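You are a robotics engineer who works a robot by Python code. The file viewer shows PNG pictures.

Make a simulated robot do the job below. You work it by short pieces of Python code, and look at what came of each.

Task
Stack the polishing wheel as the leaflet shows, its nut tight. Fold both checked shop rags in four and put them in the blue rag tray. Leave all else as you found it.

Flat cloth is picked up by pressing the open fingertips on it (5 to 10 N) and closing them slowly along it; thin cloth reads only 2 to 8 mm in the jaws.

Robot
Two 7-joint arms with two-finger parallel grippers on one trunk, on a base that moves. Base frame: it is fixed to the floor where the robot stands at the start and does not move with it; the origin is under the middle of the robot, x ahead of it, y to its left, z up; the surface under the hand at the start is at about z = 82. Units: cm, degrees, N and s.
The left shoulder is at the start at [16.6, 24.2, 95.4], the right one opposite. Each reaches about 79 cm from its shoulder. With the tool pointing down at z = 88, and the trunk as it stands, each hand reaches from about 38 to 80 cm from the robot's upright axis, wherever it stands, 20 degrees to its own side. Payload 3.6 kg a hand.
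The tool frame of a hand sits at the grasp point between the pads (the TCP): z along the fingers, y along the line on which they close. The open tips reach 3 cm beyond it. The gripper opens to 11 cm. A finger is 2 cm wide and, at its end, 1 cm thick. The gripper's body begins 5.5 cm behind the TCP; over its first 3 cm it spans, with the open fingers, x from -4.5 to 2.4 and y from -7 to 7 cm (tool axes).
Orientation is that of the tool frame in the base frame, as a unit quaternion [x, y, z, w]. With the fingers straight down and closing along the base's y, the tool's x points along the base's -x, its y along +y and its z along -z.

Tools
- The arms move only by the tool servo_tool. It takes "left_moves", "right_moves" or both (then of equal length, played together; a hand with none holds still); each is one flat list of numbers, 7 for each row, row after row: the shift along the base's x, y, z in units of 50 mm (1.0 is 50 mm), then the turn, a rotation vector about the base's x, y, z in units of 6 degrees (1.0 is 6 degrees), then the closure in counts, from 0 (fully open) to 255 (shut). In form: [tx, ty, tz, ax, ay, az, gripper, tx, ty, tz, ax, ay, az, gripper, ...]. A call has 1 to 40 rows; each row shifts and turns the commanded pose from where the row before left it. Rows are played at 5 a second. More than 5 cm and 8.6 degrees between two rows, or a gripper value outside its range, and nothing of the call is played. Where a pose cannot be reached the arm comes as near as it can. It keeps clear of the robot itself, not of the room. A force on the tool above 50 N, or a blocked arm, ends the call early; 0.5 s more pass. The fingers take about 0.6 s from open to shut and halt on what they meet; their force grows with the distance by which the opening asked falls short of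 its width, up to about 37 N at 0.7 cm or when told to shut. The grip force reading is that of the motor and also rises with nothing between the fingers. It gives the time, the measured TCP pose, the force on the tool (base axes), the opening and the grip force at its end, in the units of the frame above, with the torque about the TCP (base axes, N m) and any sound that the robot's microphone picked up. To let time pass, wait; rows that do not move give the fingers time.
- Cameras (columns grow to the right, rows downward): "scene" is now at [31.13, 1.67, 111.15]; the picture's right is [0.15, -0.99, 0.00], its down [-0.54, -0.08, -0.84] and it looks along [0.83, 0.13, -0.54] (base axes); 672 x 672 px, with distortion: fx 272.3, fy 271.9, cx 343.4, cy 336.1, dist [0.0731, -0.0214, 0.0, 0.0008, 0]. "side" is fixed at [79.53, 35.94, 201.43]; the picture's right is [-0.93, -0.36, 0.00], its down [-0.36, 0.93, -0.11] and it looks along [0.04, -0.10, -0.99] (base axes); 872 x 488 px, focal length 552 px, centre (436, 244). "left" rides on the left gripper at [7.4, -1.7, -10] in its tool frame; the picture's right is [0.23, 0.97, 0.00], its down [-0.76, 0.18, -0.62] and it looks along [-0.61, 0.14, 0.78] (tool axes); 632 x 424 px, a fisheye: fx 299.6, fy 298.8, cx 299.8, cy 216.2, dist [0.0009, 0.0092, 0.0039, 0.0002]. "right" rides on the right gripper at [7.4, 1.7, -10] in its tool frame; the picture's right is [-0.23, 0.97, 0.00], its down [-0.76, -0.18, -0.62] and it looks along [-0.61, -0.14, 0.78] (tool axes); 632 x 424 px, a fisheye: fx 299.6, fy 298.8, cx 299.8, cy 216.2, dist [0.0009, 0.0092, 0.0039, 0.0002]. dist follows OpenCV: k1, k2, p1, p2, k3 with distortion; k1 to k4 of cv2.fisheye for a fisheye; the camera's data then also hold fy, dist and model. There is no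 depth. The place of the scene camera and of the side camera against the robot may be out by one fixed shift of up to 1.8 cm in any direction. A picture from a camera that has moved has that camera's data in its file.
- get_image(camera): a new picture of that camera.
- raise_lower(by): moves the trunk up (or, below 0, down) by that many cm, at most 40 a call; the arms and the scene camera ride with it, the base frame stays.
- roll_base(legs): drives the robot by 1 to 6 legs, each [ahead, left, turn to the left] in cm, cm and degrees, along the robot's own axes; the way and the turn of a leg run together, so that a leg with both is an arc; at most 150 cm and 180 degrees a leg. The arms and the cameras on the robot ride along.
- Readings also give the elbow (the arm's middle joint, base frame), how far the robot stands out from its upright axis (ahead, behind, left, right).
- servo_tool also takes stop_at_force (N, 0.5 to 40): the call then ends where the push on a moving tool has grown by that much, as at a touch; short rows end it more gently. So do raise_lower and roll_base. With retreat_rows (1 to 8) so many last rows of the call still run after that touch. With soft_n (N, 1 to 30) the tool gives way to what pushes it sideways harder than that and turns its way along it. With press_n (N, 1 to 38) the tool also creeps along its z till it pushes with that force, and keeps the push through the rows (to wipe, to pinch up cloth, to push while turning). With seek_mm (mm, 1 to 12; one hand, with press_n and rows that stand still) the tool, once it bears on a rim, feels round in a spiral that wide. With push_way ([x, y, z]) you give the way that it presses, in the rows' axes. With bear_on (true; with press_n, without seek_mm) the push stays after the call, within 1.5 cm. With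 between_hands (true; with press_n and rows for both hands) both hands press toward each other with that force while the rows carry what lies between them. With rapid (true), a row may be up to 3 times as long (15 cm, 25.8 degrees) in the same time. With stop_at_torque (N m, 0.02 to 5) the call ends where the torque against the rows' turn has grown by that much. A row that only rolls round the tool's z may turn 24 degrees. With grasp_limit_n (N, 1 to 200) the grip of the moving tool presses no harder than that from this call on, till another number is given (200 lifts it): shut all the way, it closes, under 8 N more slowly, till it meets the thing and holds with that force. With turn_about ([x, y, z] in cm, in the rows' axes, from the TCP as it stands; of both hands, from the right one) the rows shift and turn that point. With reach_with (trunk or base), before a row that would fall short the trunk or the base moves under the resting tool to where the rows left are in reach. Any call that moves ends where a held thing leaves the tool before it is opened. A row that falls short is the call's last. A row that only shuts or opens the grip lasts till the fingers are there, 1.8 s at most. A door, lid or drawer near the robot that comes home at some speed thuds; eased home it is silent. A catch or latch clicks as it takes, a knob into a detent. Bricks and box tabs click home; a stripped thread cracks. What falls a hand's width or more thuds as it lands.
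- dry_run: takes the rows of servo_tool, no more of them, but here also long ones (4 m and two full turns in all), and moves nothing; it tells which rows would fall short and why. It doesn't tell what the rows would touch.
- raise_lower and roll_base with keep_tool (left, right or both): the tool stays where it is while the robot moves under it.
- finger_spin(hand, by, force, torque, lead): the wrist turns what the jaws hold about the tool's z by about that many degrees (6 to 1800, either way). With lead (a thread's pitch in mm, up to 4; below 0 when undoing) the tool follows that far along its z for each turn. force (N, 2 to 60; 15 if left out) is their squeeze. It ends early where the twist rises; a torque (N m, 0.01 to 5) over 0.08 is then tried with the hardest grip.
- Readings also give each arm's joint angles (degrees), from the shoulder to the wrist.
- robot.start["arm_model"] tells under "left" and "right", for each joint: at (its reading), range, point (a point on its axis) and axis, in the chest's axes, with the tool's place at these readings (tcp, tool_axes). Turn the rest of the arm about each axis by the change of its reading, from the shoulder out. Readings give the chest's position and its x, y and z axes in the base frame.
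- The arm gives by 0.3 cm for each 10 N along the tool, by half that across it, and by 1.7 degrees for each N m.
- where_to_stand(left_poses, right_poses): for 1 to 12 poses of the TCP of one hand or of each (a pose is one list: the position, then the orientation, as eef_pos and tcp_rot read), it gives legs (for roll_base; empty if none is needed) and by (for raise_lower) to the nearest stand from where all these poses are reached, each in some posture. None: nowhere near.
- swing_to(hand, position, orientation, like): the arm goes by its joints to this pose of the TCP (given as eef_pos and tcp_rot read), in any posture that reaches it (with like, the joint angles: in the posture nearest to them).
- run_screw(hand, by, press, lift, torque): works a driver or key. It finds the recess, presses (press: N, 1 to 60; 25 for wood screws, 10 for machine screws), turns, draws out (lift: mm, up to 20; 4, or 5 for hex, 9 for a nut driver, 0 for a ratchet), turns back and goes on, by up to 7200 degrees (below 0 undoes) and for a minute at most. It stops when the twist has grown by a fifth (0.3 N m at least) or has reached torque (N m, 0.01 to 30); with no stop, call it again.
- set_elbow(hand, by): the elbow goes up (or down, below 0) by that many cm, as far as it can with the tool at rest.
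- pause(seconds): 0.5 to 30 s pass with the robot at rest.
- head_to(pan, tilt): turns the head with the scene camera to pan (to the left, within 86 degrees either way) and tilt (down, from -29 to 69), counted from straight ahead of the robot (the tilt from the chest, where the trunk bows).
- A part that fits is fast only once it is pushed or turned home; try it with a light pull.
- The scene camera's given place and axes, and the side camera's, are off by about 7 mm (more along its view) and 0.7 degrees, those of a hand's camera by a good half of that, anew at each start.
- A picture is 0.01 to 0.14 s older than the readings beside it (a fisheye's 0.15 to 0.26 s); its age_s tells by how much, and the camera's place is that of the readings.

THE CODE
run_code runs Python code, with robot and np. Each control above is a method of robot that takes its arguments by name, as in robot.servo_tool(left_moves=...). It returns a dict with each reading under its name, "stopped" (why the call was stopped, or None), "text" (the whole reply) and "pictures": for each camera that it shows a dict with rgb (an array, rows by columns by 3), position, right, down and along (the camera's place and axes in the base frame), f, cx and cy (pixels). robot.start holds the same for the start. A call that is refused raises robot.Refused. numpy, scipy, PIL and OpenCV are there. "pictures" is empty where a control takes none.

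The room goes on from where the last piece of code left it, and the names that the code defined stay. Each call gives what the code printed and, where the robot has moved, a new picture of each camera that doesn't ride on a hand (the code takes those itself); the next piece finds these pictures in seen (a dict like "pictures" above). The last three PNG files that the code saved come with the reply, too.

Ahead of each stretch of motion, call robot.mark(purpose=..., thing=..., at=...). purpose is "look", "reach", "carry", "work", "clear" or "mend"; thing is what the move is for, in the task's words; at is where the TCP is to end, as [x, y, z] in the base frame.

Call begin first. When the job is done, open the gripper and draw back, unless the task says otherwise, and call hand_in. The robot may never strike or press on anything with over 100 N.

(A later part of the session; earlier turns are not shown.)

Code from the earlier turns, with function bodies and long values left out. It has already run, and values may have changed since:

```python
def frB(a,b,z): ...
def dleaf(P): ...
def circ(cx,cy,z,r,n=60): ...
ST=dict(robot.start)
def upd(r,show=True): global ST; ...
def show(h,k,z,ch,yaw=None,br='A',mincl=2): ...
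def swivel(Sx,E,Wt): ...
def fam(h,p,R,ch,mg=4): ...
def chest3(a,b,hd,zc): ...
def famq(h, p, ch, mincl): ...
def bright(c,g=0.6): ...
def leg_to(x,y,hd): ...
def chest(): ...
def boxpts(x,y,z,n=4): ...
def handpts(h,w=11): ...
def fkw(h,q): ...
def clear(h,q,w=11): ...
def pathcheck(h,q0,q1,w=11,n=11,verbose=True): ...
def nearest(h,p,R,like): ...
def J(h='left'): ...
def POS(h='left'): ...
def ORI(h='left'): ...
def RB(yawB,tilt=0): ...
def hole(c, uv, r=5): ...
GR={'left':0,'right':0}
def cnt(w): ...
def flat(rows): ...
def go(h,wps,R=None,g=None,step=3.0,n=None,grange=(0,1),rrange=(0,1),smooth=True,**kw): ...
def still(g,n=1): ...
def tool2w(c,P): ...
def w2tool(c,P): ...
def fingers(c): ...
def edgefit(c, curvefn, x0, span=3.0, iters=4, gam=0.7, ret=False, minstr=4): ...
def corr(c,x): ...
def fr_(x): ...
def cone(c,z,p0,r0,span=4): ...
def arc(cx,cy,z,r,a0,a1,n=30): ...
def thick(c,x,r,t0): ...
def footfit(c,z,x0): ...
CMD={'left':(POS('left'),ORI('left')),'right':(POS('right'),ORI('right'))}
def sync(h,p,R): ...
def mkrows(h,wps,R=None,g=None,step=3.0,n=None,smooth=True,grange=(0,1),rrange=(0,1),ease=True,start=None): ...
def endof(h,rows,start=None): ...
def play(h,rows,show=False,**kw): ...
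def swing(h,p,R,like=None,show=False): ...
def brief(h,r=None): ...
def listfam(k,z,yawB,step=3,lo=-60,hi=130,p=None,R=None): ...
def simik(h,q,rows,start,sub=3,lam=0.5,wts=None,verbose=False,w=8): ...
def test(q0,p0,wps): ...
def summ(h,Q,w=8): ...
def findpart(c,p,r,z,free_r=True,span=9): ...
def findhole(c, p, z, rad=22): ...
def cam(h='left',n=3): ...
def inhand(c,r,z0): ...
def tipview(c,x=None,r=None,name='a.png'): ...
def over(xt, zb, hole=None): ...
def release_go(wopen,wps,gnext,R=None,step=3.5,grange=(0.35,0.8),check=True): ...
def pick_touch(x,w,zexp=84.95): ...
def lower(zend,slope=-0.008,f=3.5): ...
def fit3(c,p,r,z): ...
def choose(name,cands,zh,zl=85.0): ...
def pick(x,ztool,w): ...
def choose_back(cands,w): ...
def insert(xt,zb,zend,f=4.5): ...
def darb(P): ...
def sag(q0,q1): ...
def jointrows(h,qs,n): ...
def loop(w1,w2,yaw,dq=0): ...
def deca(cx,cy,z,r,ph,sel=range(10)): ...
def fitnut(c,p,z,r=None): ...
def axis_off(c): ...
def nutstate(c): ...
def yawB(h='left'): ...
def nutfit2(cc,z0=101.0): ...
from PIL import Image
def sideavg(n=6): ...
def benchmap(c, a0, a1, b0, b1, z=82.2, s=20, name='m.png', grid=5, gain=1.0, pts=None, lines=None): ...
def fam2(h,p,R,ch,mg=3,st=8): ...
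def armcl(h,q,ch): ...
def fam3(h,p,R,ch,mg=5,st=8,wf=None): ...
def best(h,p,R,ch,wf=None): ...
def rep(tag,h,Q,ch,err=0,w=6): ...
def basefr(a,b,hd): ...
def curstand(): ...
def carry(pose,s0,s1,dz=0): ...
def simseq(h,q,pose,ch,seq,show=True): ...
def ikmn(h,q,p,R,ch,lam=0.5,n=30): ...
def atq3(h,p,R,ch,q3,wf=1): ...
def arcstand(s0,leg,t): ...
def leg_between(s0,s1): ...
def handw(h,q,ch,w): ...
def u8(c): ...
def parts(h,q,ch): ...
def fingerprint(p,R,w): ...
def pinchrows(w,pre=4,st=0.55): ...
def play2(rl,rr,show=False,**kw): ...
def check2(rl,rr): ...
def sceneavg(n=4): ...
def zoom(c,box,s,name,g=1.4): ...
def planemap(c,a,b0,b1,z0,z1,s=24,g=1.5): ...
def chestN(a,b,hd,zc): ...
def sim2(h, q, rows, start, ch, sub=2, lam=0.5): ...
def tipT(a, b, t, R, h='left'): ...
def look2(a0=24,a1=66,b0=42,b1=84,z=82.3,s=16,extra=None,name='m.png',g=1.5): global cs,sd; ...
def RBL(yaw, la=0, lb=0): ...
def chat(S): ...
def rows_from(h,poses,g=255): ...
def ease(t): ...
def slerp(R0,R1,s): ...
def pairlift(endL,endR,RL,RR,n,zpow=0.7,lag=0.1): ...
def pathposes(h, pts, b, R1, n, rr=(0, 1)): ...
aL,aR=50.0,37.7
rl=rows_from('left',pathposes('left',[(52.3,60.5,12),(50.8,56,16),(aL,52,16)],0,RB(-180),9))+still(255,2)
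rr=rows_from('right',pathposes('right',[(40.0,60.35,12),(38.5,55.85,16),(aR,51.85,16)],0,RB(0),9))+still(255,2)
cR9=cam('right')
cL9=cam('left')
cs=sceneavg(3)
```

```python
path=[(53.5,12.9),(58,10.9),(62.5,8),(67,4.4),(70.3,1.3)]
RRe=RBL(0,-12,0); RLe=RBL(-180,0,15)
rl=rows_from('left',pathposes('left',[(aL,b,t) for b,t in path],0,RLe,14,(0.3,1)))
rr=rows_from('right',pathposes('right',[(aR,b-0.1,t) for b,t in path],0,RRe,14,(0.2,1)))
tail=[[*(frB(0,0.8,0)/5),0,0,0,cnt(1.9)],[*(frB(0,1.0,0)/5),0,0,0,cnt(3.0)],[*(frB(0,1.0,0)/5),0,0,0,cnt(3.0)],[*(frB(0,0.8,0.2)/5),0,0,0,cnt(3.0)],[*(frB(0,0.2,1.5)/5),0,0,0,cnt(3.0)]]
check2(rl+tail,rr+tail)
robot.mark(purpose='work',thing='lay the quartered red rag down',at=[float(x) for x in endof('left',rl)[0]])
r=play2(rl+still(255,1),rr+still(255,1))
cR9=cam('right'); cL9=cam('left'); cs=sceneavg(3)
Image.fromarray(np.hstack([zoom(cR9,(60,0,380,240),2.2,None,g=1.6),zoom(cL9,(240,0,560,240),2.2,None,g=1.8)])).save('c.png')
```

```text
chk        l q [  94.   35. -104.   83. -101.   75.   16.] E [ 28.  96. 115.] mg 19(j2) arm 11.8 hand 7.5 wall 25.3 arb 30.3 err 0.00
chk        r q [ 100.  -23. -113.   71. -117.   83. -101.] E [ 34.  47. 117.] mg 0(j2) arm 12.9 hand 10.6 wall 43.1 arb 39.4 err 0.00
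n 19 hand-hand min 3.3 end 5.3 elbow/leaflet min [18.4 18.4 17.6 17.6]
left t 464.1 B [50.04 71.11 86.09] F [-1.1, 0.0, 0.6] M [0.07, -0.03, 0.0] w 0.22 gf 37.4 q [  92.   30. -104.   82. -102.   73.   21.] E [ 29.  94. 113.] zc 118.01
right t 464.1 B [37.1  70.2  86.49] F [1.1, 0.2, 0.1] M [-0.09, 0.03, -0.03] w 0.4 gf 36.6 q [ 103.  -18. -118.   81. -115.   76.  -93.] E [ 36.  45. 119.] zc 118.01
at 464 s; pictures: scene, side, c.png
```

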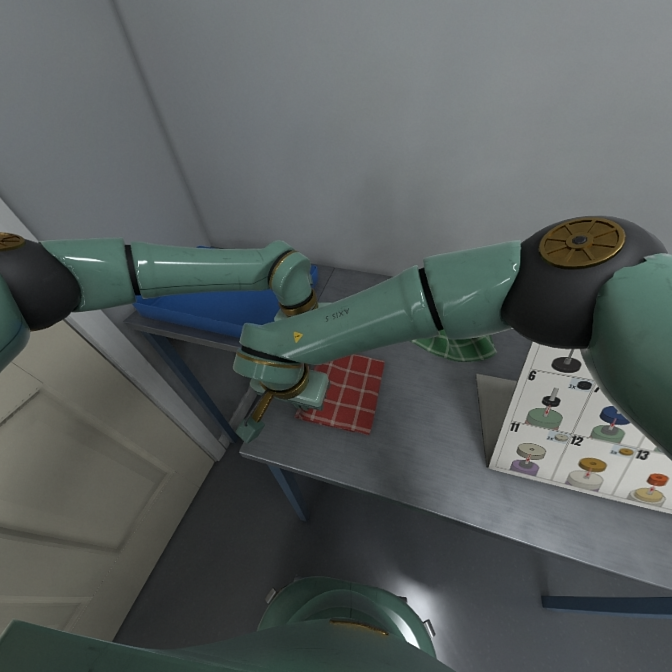

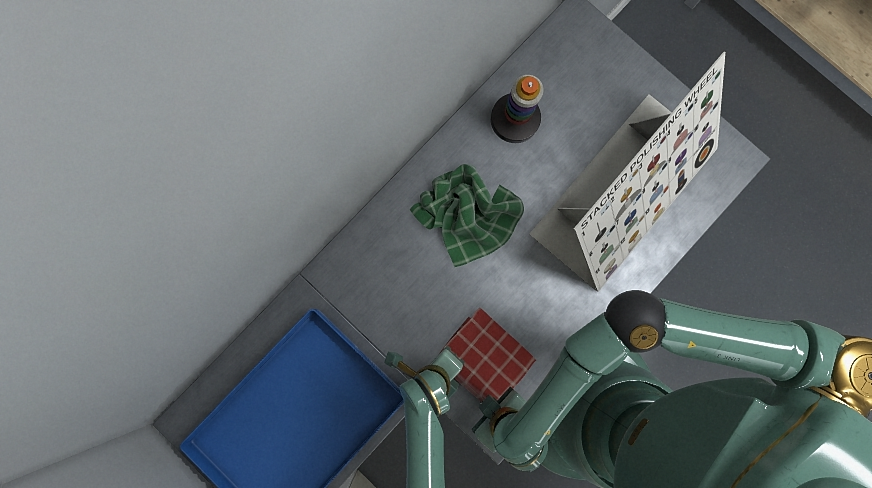

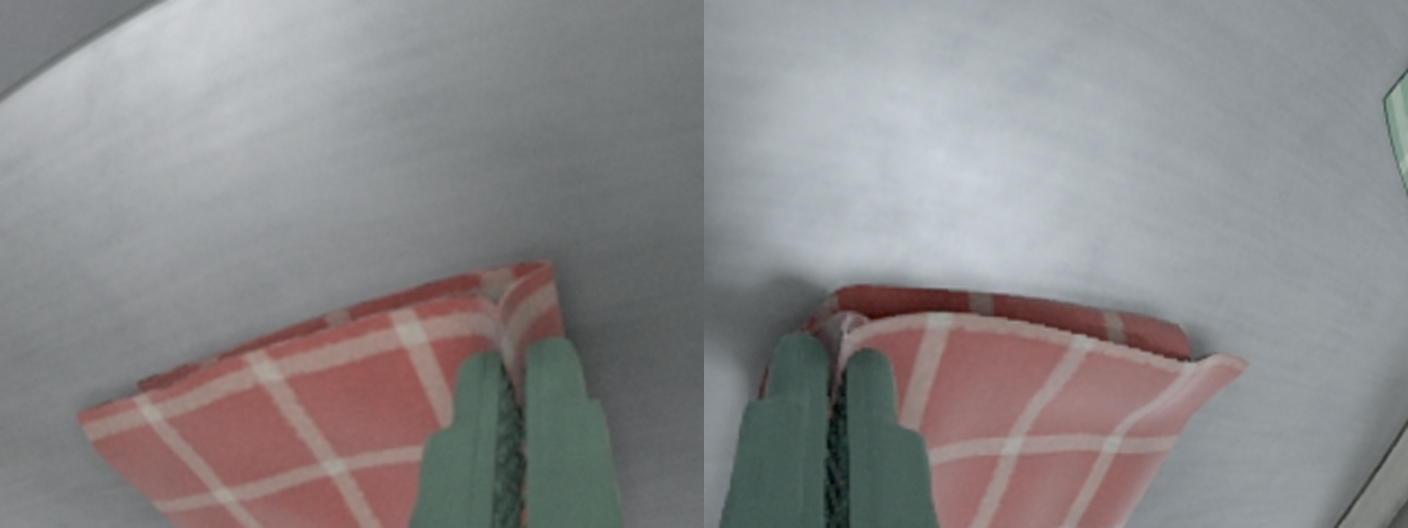

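```python
mv=lambda b,z,wd:[*(frB(0,b,z)/5),0,0,0,cnt(wd)]
tail=[mv(0.7,0,1.9),mv(1.0,0,2.8),mv(1.0,0,2.8),mv(0.5,0.6,2.8),mv(0,1.8,2.8)]
pl=endof('left',tail); pr=endof('right',tail); GR['left']=GR['right']=cnt(2.8)
rr=tail+mkrows('right',[frB(37,69,94),frB(39,57,100),frB(42,49,104)],RB(0),g=cnt(3.6),n=11,start=pr)
rl=tail+mkrows('left',[frB(49,73,93),frB(46,68,94),frB(43.3,64.5,92)],RB(-180),g=cnt(9),n=14,start=pl)
GR['left']=GR['right']=255
check2(rl,rr)
robot.mark(purpose='reach',thing='folded red rag',at=[float(x) for x in frB(43.3,64.5,85.3)])
r=play2(rl+still(cnt(9),1),rr)
cL9=cam('left'); sd=sideavg(4); cs=sceneavg(3)
fp=fingerprint(POS('left'),ORI('left'),9)
ims=[benchmap(u8(k),32,55,53,77,z=82.5,s=26,gain=1.6,grid=2,name=None,lines=fp) for k in(cL9,cs)]
Image.fromarray(np.hstack(ims)).save('m.png')
```

```text
chk        l q [ 104.   21. -109.  100. -113.   86.   45.] E [ 31.  90. 120.] mg 38(j3) arm 21.8 hand 19.9 wall 25.2 arb 43.4 err 0.00
chk        r q [ 124.   26. -110.  110.  -98.   90. -122.] E [ 36.  21. 129.] mg 0(j2) arm 13.9 hand 7.0 wall 38.7 arb 35.0 err 0.00
n 19 hand-hand min 3.3 end 4.0 elbow/leaflet min [19.4 19.4 19.4 19.3]
left t 468.6 B [43.27 64.47 91.95] F [-0.3, -0.2, 0.7] M [0.03, -0.04, 0.0] w 9.0 gf 0.0 q [ 104.   21. -108.  100. -114.   87.   46.] E [ 31.  90. 119.] zc 117.98
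right t 468.6 B [ 42.01  49.06 103.97] F [0.4, 0.7, -0.1] M [-0.1, 0.04, -0.01] w 3.67 gf 0.0 q [ 123.   26. -108.  110.  -99.   92. -122.] E [ 37.  21. 129.] zc 117.98
at 469 s; pictures: scene, side, m.png
```

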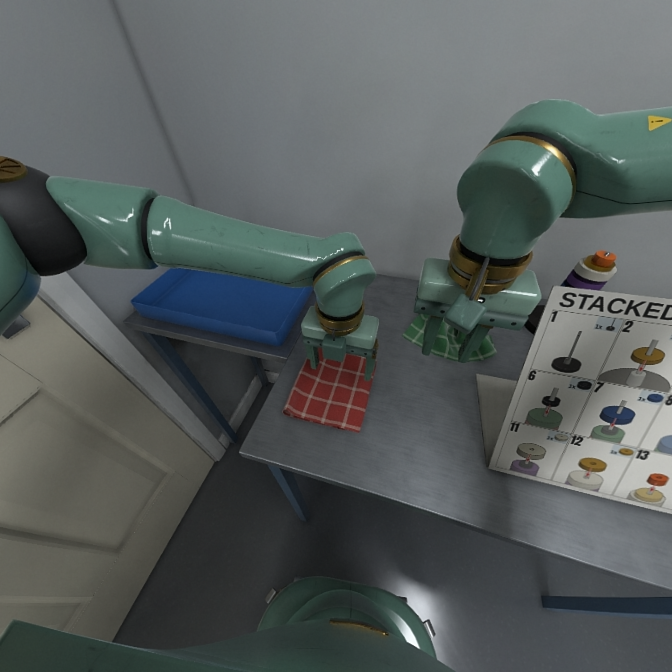

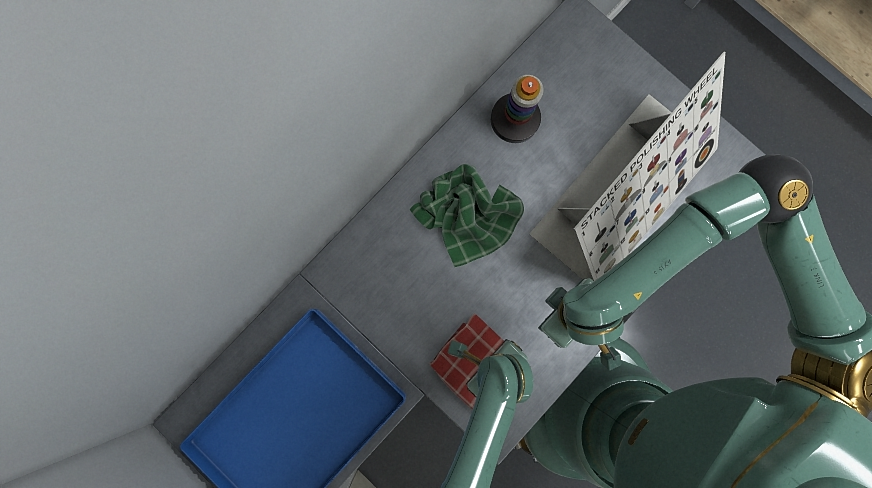

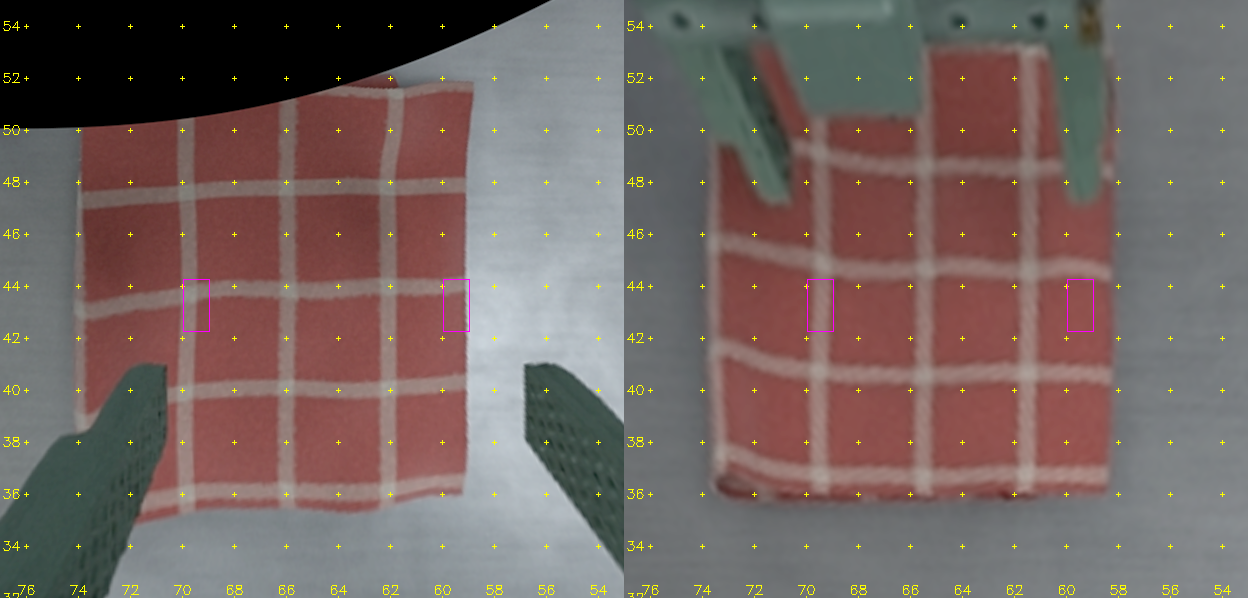

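```python
def pinchrows(w,pre=4,st=0.55,last=1.15):
    rows=still(cnt(w),pre); x=w
    while x-st>last: x-=st; rows+=still(cnt(x),1)
    return rows+still(255,3)
w=8.4
r=play('left',mkrows('left',[frB(43.8,66.9,89),frB(43.9,67.25,86.0)],RB(-180),g=cnt(w),n=5,grange=(0,0.2)))
robot.mark(purpose='work',thing='pinch up the folded red rag',at=[float(x) for x in frB(43.9,67.25,85.2)])
r=play('left',pinchrows(w,5,0.7,1.7),press_n=8)
cLa=cam('left')
robot.mark(purpose='carry',thing='folded red rag to the blue tray',at=[float(x) for x in frB(62,108,86)])
r=play('left',mkrows('left',[frB(44.3,67.6,89.5)],n=4)+still(255,1))
cL9=cam('left'); cs=sceneavg(3); cR9=cam('right')
Image.fromarray(np.hstack([zoom(cLa,(170,0,440,240),2.2,None,g=1.8),zoom(cL9,(170,0,440,240),2.2,None,g=1.8),zoom(cs,(265,335,385,441),5,None,g=1.7)[:528]])).save('c.png')
```

```text
left t 469.9 B [43.86 67.23 85.91] F [-0.5, 0.0, 1.0] M [0.03, -0.09, 0.0] w 8.39 gf 0.0 q [  97.   24. -111.   97. -117.   81.   44.] E [ 31.  91. 116.] zc 117.98
left t 474.3 B [43.88 67.13 85.17] F [-1.4, -0.9, 8.3] M [-0.03, -0.03, 0.0] w 1.04 gf 34.0 q [  96.   23. -111.   96. -118.   80.   44.] E [ 31.  91. 115.] zc 117.99
left t 475.8 B [44.28 67.68 89.23] F [-0.5, -0.1, 0.1] M [0.02, -0.06, -0.01] w 1.04 gf 33.4 q [ 101.   25. -110.   98. -115.   84.   42.] E [ 31.  91. 118.] zc 117.97
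at 476 s; pictures: scene, side, c.png
```

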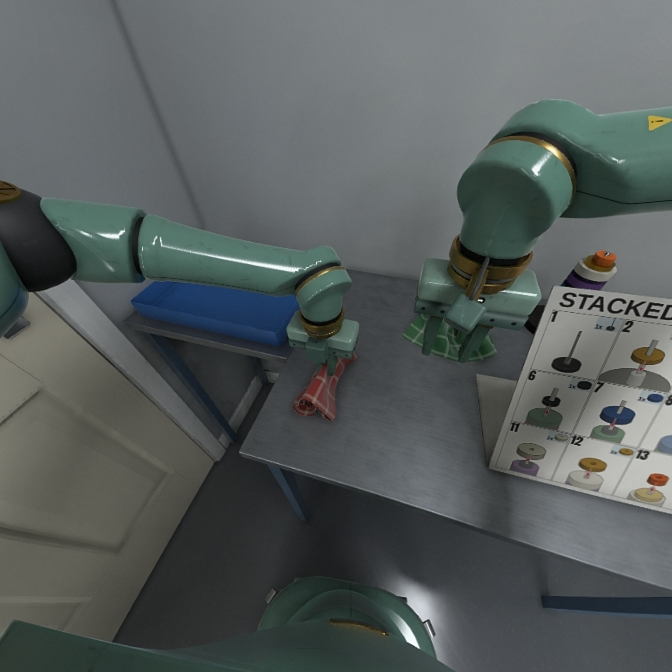

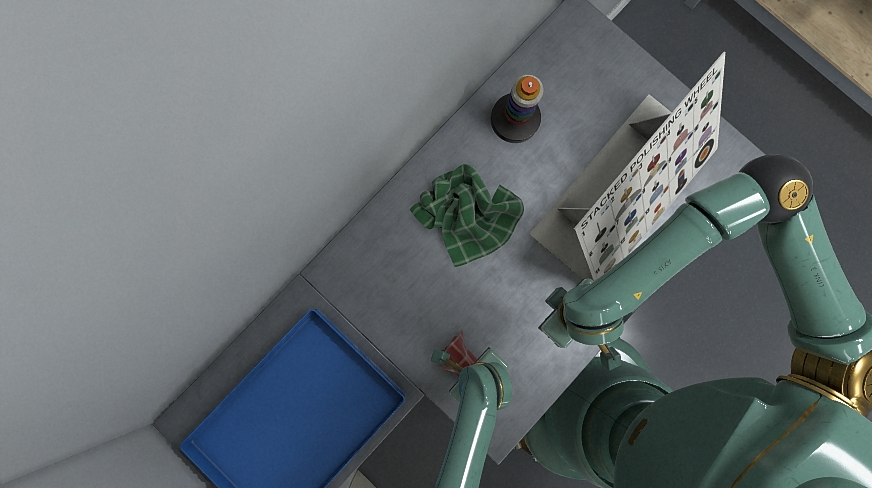

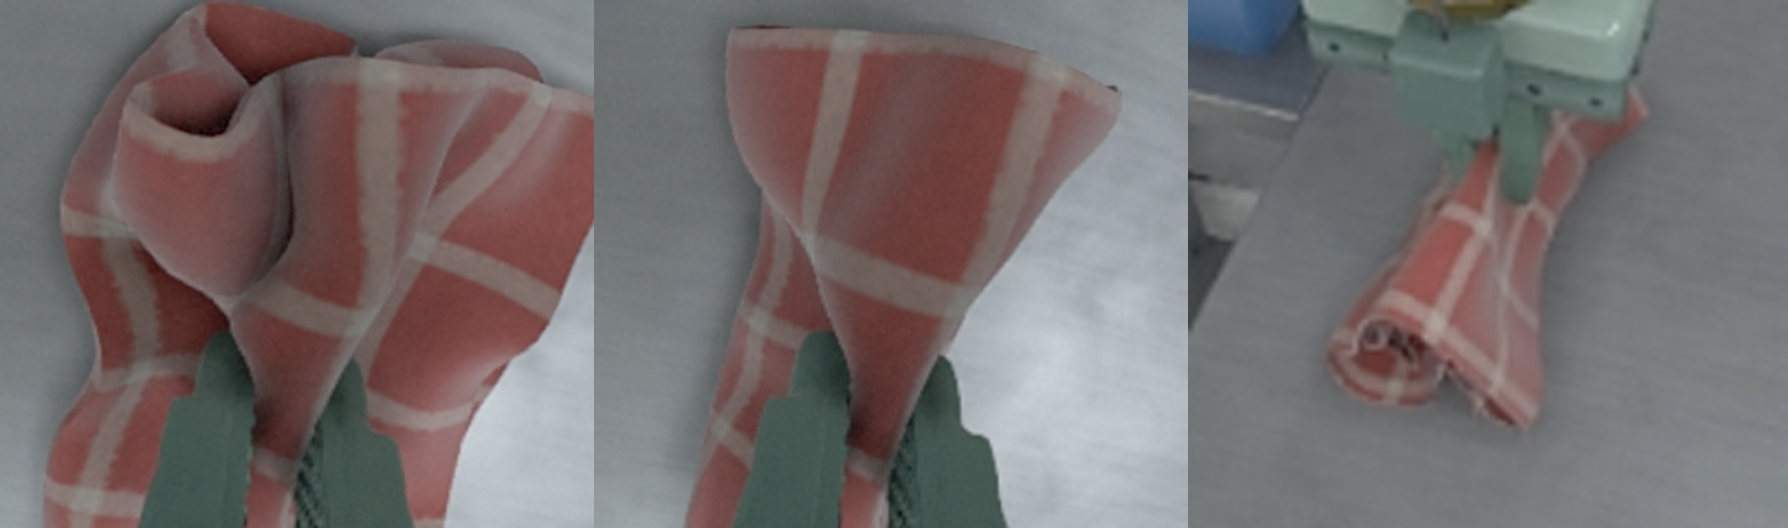

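```python
S3=(10.4,51.8,7.0)
rl=mkrows('left',[frB(45,69,94),frB(46,76,97)],RB(-180),n=8)
rr=mkrows('right',[frB(43.5,48,112),frB(48,44,117),frB(52.5,38,116.5)],RB(3),g=cnt(3.0),n=9)
check2(rl,rr)
s0=curstand(); pc,Rc=chest(); Q,pr,_=sim2('right',J('right'),rr,CMD['right'],chest()); QL,pl,_=sim2('left',J('left'),rl,CMD['left'],chest())
for t in(0,0.33,0.66,1):
    S_=np.array(s0)*(1-t)+np.array(S3)*t; rep('roll','right',Q[-1:],chat(S_))
ch=chat(S3); pl=carry(pl,s0,S3); pr=carry(pr,s0,S3)
simseq('left',QL[-1],pl,ch,[('tray',[(59,95,97),(60.3,109.3,92),(60.3,109.3,85.5)],RB(-180))])
simseq('right',Q[-1],pr,ch,[('corner',[(64.8,36,95),(64.8,36,85.3)],RB(5))])
q,_=simseq('right',Q[-1],pr,ch,[('corner',[(64.8,36,95),(64.8,36,85.3)],RB(5))],False); print(parts('right',q,ch))
```

```text
chk        l q [ 111.   37. -110.   99. -109.   91.   26.] E [ 27.  97. 122.] mg 37(j3) arm 24.6 hand 23.2 wall 29.3 arb 45.4 err 0.00
chk        r q [ 137.   34. -115.   85.  -95.  111. -167.] E [ 33.  17. 134.] mg 5(j7) arm 15.7 hand 5.4 wall 28.2 arb 25.4 err 0.00
n 9 hand-hand min 8.3 end 28.0 elbow/leaflet min [25.9 25.9 23.1 20.6]
roll       r q [ 137.   34. -115.   85.  -95.  111. -167.] E [ 33.  17. 134.] mg 5(j7) arm 21.4 hand 5.4 wall 28.2 arb 25.4 err 0.00
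roll       r q [ 137.   34. -115.   85.  -95.  111. -167.] E [ 36.  17. 134.] mg 5(j7) arm 21.9 hand 7.4 wall 24.3 arb 22.7 err 0.00
roll       r q [ 137.   34. -115.   85.  -95.  111. -167.] E [ 40.  17. 134.] mg 5(j7) arm 21.4 hand 10.5 wall 20.4 arb 20.4 err 0.00
roll       r q [ 137.   34. -115.   85.  -95.  111. -167.] E [ 44.  16. 134.] mg 5(j7) arm 19.1 hand 14.1 wall 16.4 arb 18.4 err 0.00
tray       l q [  94.   47. -114.   44.  -94.   81.  -36.] E [ 34. 100. 114.] mg 29(j3) arm 34.3 hand 32.3 wall 15.0 arb 47.9 err 0.00
corner     r q [ 101.   36. -119.   89. -108.   74. -147.] E [ 49.  16. 117.] mg 6(j7) arm 2.4 hand 4.4 wall 15.8 arb 7.6 err 0.00
[9.4 9.4 6.9 7.1]
at 476 s; pictures: none, as the robot has not moved
```

```python
rr=mkrows('right',[frB(43.5,48,112),frB(48,44,117.3),frB(52.5,38,117)],RB(-12),g=cnt(3.0),n=9)
r=play2(rl,rr)
r=upd(robot.roll_base(legs=[leg_between(curstand(),S3)]),False); print(r['stopped'],np.round(curstand(),1))
for h in('left','right'): CMD[h]=(POS(h),ORI(h))
rl=mkrows('left',[frB(59.5,95,97),frB(60.4,107.5,95),frB(60.4,109.3,91)],RB(-180),n=14)+still(255,1); check2(rl,[])
r=play('left',rl)
cL9=cam('left'); cs=sceneavg(3); sd=sideavg(3); cR9=cam('right')
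Image.fromarray(np.hstack([zoom(cL9,(100,0,500,260),2,None,g=1.8),zoom(cs,(80,290,210,394),5,None,g=1.7)])).save('c.png')
_=zoom(cR9,(120,0,500,240),3,'hr.png',g=1.6)
```

```text
left t 478.2 B [46.02 76.01 97.01] F [-0.3, -0.1, 0.1] M [0.02, -0.04, 0.0] w 1.04 gf 33.9 q [ 111.   36. -110.   99. -109.   92.   26.] E [ 27.  97. 122.] zc 117.97
right t 478.2 B [ 52.52  37.98 117.  ] F [0.3, 0.9, -0.1] M [-0.12, 0.04, 0.0] w 3.1 gf 0.1 q [ 137.   34. -115.   84.  -96.  112. -154.] E [ 33.  17. 134.] zc 117.97
None [10.2 51.5  7. ]
chk        l q [ 102.   51. -116.   50.  -98.   87.  -36.] E [ 34. 101. 118.] mg 29(j3) arm 34.5 hand 32.4 wall 14.8 arb 47.9 err 0.00
chk        r q [ 137.   34. -115.   84.  -96.  112. -153.] E [ 45.  16. 134.] mg 19(j7) arm 19.0 hand 13.5 wall 15.8 arb 18.9 err 0.00
n 15 hand-hand min 29.5 end 61.5 elbow/leaflet min [24.5 26.  26.  27.1]
left t 483.9 B [ 60.29 109.33  91.  ] F [-0.4, -0.3, 0.3] M [0.03, -0.06, -0.01] w 1.04 gf 33.8 q [ 101.   51. -114.   50. -100.   88.  -36.] E [ 33. 102. 117.] zc 117.99
at 485 s; pictures: scene, side, c.png, hr.png
```

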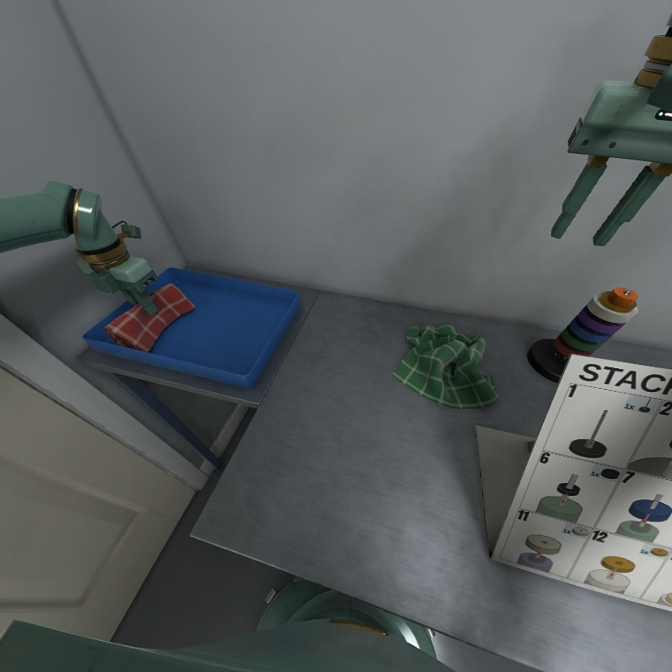

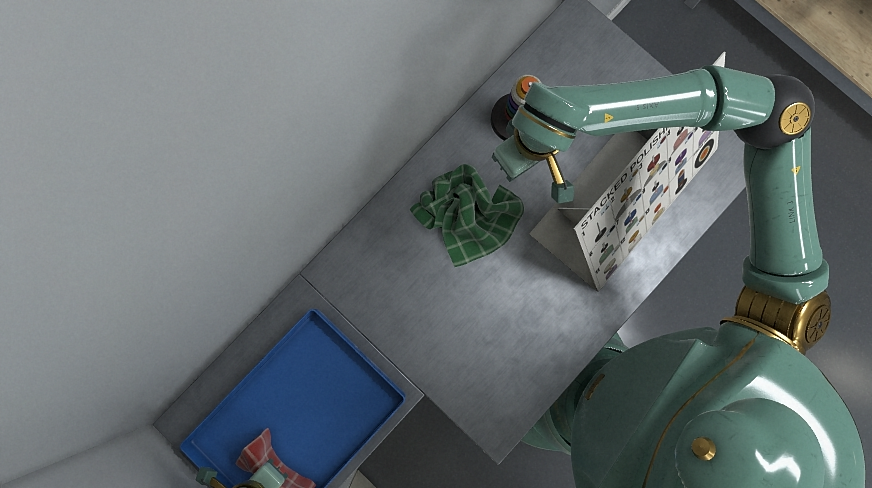

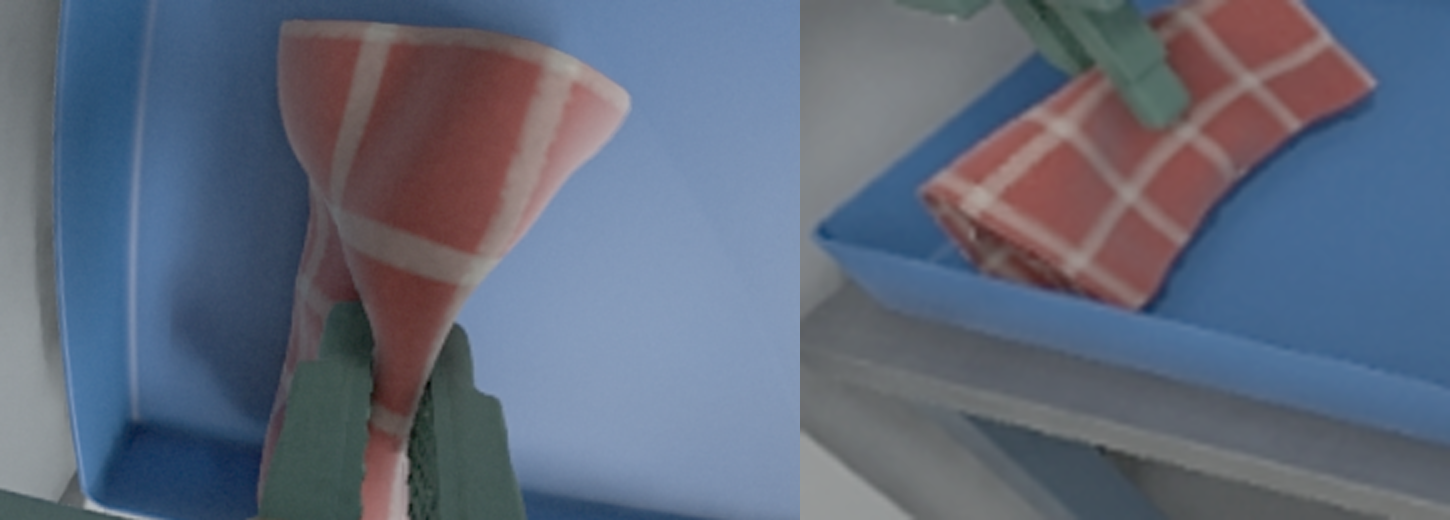

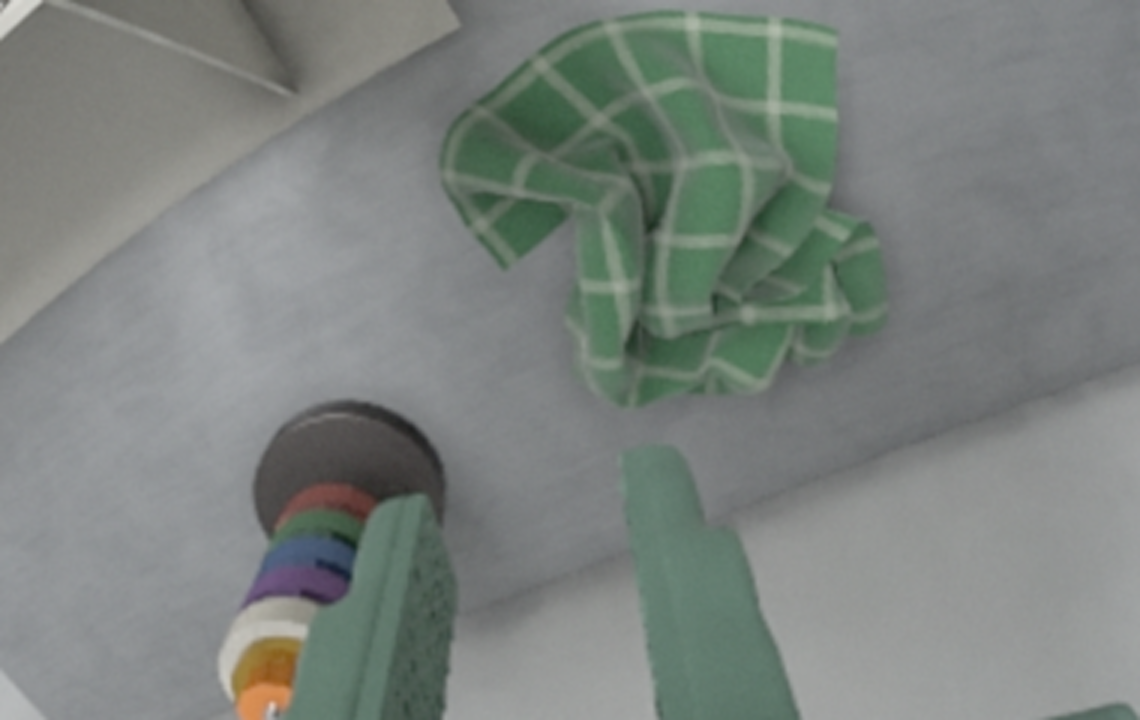

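```python
rl=mkrows('left',[frB(61.3,108,89.6),frB(61.3,110.4,87.5),frB(61.3,109.3,86.1)],RB(-180),n=8)+still(255,1)
r=play('left',rl)
cLa=cam('left'); cs=sceneavg(3)
Image.fromarray(np.hstack([zoom(cLa,(100,0,500,260),2,None,g=1.8),zoom(cs,(80,280,210,384),5,None,g=1.7)])).save('c.png')
```

```text
left t 486.7 B [ 61.14 109.3   86.22] F [-0.8, 0.8, 3.7] M [0.04, -0.03, -0.01] w 1.04 gf 33.9 q [  93.   46. -112.   41.  -97.   83.  -38.] E [ 35. 100. 114.] zc 117.99
at 487 s; pictures: scene, side, c.png
```

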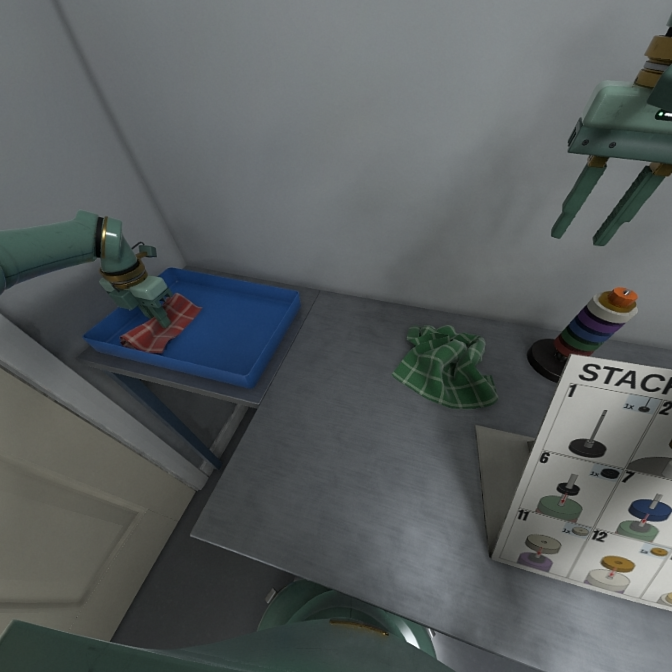

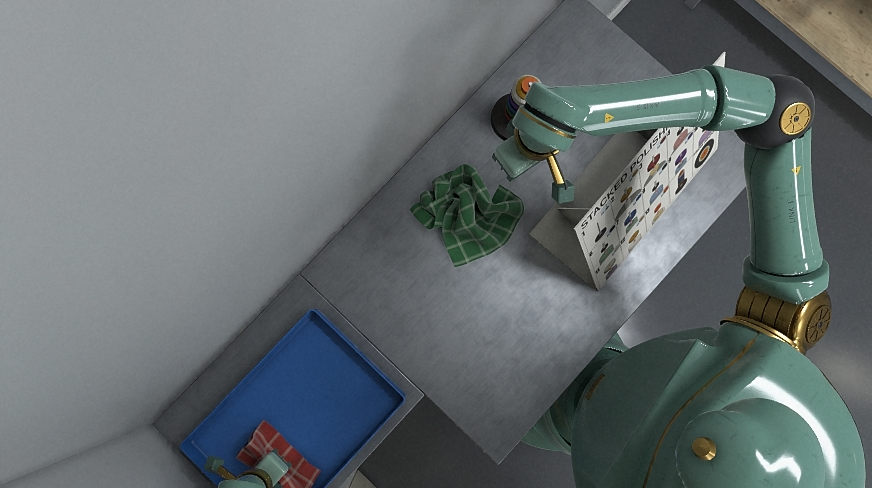

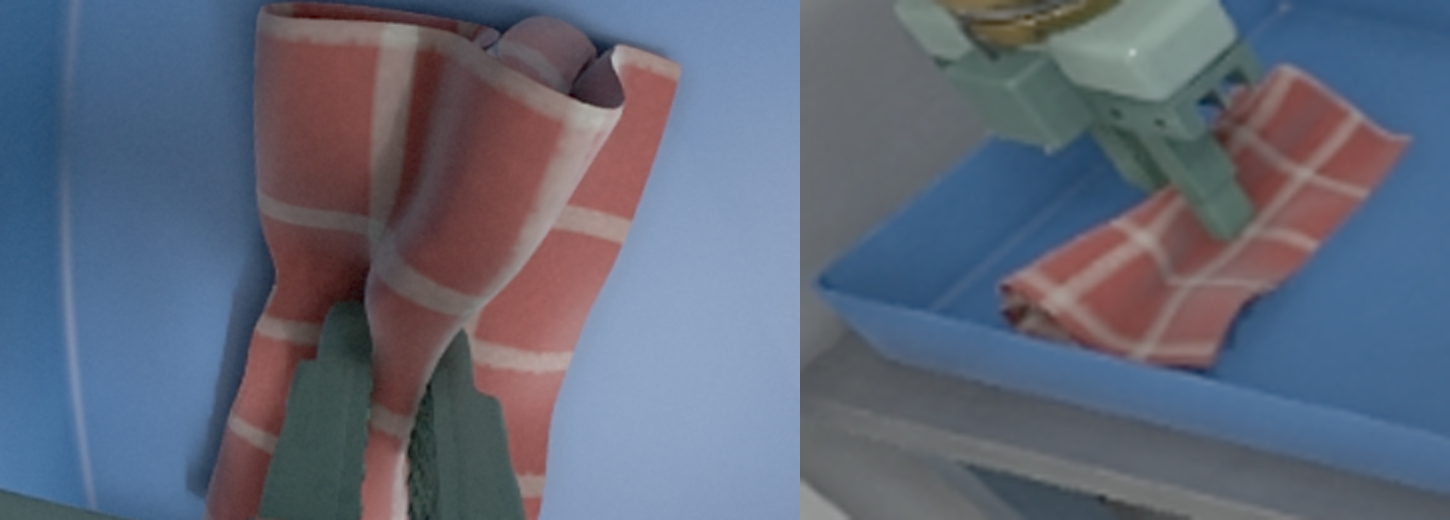

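```python
robot.mark(purpose='work',thing='spread the folded red rag flat in the tray',at=[float(x) for x in POS('left')])
rows=[still(cnt(x))[0] for x in np.arange(1.7,9.3,0.75)]+still(cnt(9.2),1)
r=play('left',rows,press_n=4)
cLa=cam('left')
robot.mark(purpose='clear',thing='folded red rag in the tray',at=[float(x) for x in frB(60,106,93)])
r=play('left',mkrows('left',[frB(61.1,109.3,89),frB(59.5,107,94)],n=6)+still(cnt(9.2),1))
cL9=cam('left'); cs=sceneavg(3); sd=sideavg(3)
Image.fromarray(np.hstack([zoom(cLa,(60,0,540,260),1.6,None,g=1.8),zoom(cL9,(60,0,540,260),1.6,None,g=1.8)])).save('c.png')
_=zoom(cs,(80,270,230,384),6,'a.png',g=1.7)
```

```text
left t 490.7 B [ 61.16 109.32  85.7 ] F [-0.7, -0.2, 3.6] M [0.08, -0.06, 0.0] w 9.14 gf 0.1 q [  92.   46. -111.   40.  -96.   83.  -39.] E [ 35. 100. 114.] zc 117.99
left t 492.4 B [ 59.51 107.03  93.88] F [-0.4, -0.2, 0.5] M [0.04, -0.05, 0.0] w 9.14 gf 0.1 q [ 107.   55. -115.   62. -104.   91.  -30.] E [ 31. 103. 119.] zc 117.98
at 492 s; pictures: scene, side, c.png, a.png
```

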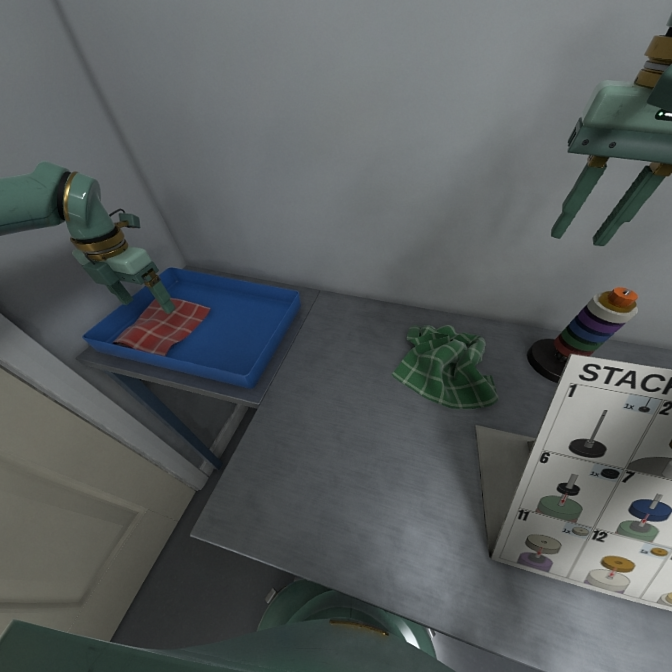

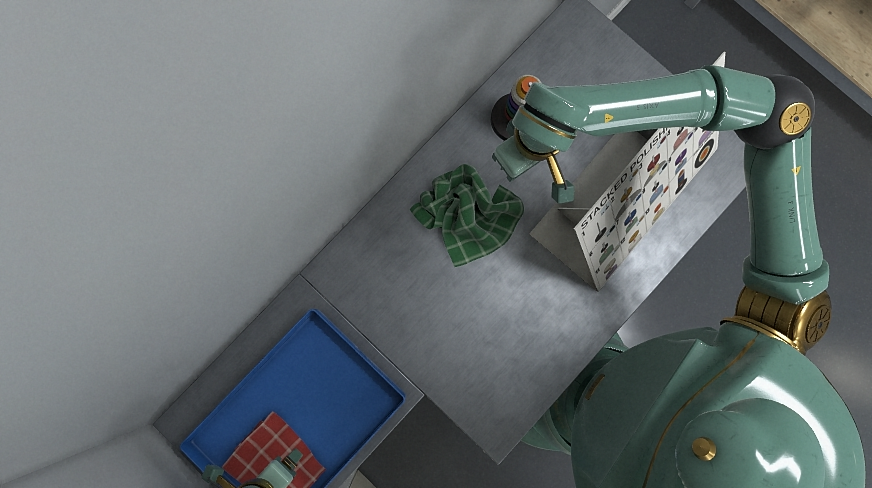

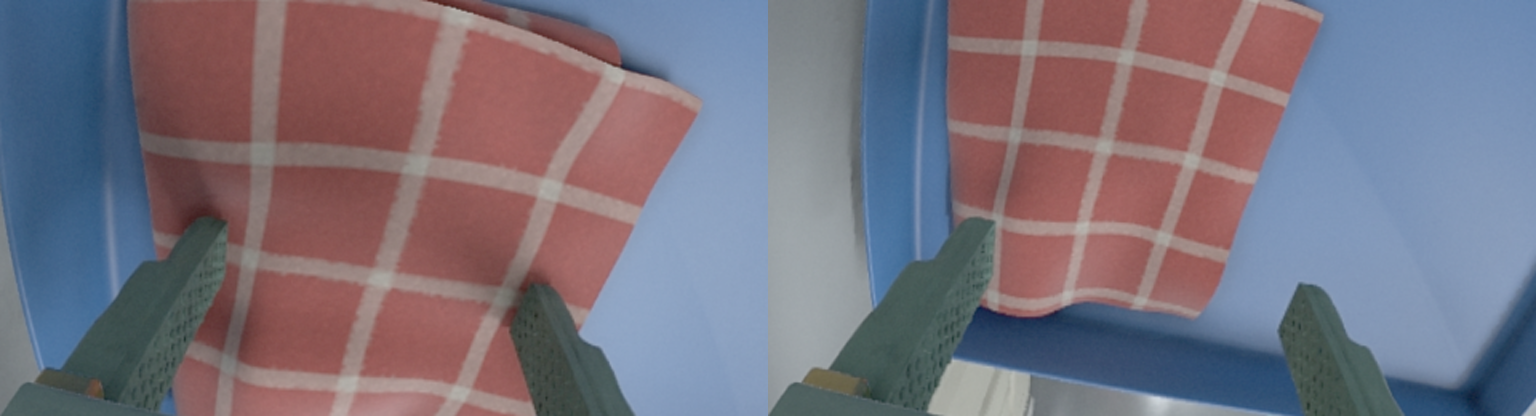

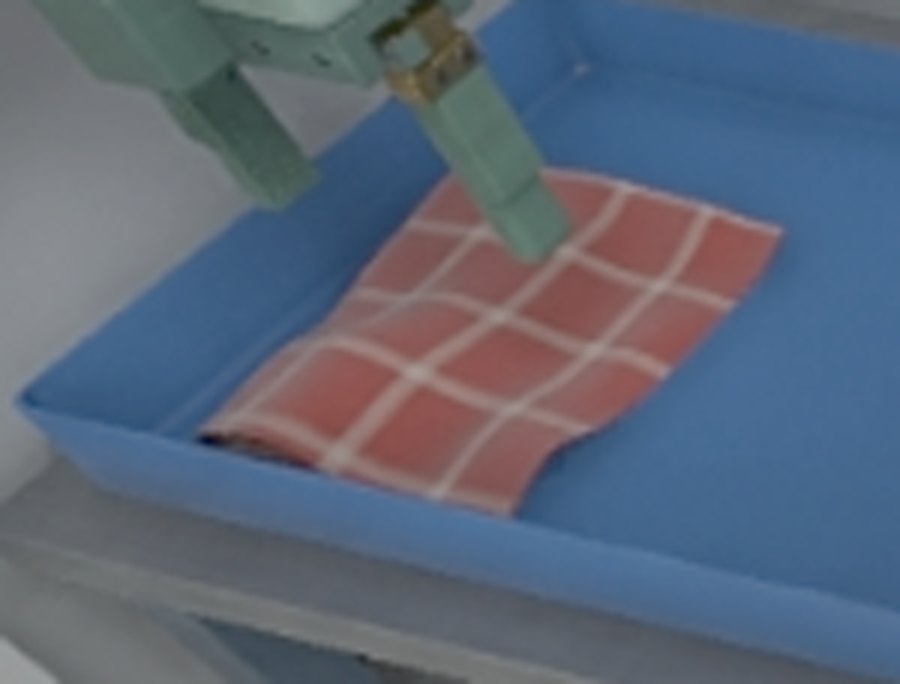

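```python
robot.mark(purpose='reach',thing='green checked shop rag, both near corners',at=[float(x) for x in frB(65.2,36,85.3)])
r=upd(robot.set_elbow(hand='right',by=2.0),False); brief('right',r); CMD['right']=(POS('right'),ORI('right'))
rr=mkrows('right',[frB(66,37,103),frB(65.3,35.9,90)],RB(6),g=cnt(2.9),n=20)
rl=mkrows('left',[frB(57,92,98),frB(57,68,97),frB(62.5,54,92),frB(63.3,52,90)],RB(-115),g=cnt(3.4),n=22,grange=(0.1,0.6))
print(max(np.linalg.norm(x[:3])*5 for x in rl)); check2(rl,rr)
Q,_,_=sim2('right',J('right'),rr+[[0,0,-0.47,0,0,0,0]]*2,CMD['right'],chest()); print(Q[-1].round(0),parts('right',Q[-1],chest()))
```

```text
right t 493.1 B [ 64.4   37.25 116.97] F [0.3, 0.7, -0.2] M [-0.09, 0.04, 0.0] w 3.1 gf 0.1 q [ 142.   31. -123.   84.  -87.  106. -153.] E [ 44.  17. 136.] zc 117.96
3.4540380826301984
chk        l q [  94.   -6. -100.   58. -118.   95.   94.] E [ 46.  74. 114.] mg 17(j2) arm 13.3 hand 14.8 wall 14.5 arb 23.6 err 0.00
chk        r q [ 109.   36. -122.   91. -103.   76. -150.] E [ 49.  15. 121.] mg 19(j7) arm 5.9 hand 5.4 wall 14.7 arb 7.1 err 0.00
n 22 hand-hand min 3.9 end 3.9 elbow/leaflet min [12.9 12.9 10.4 10.2]
[ 103.   35. -122.   88. -104.   72. -148.] [10.1 10.1  7.6  7.8]
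at 493 s; pictures: scene, side
```

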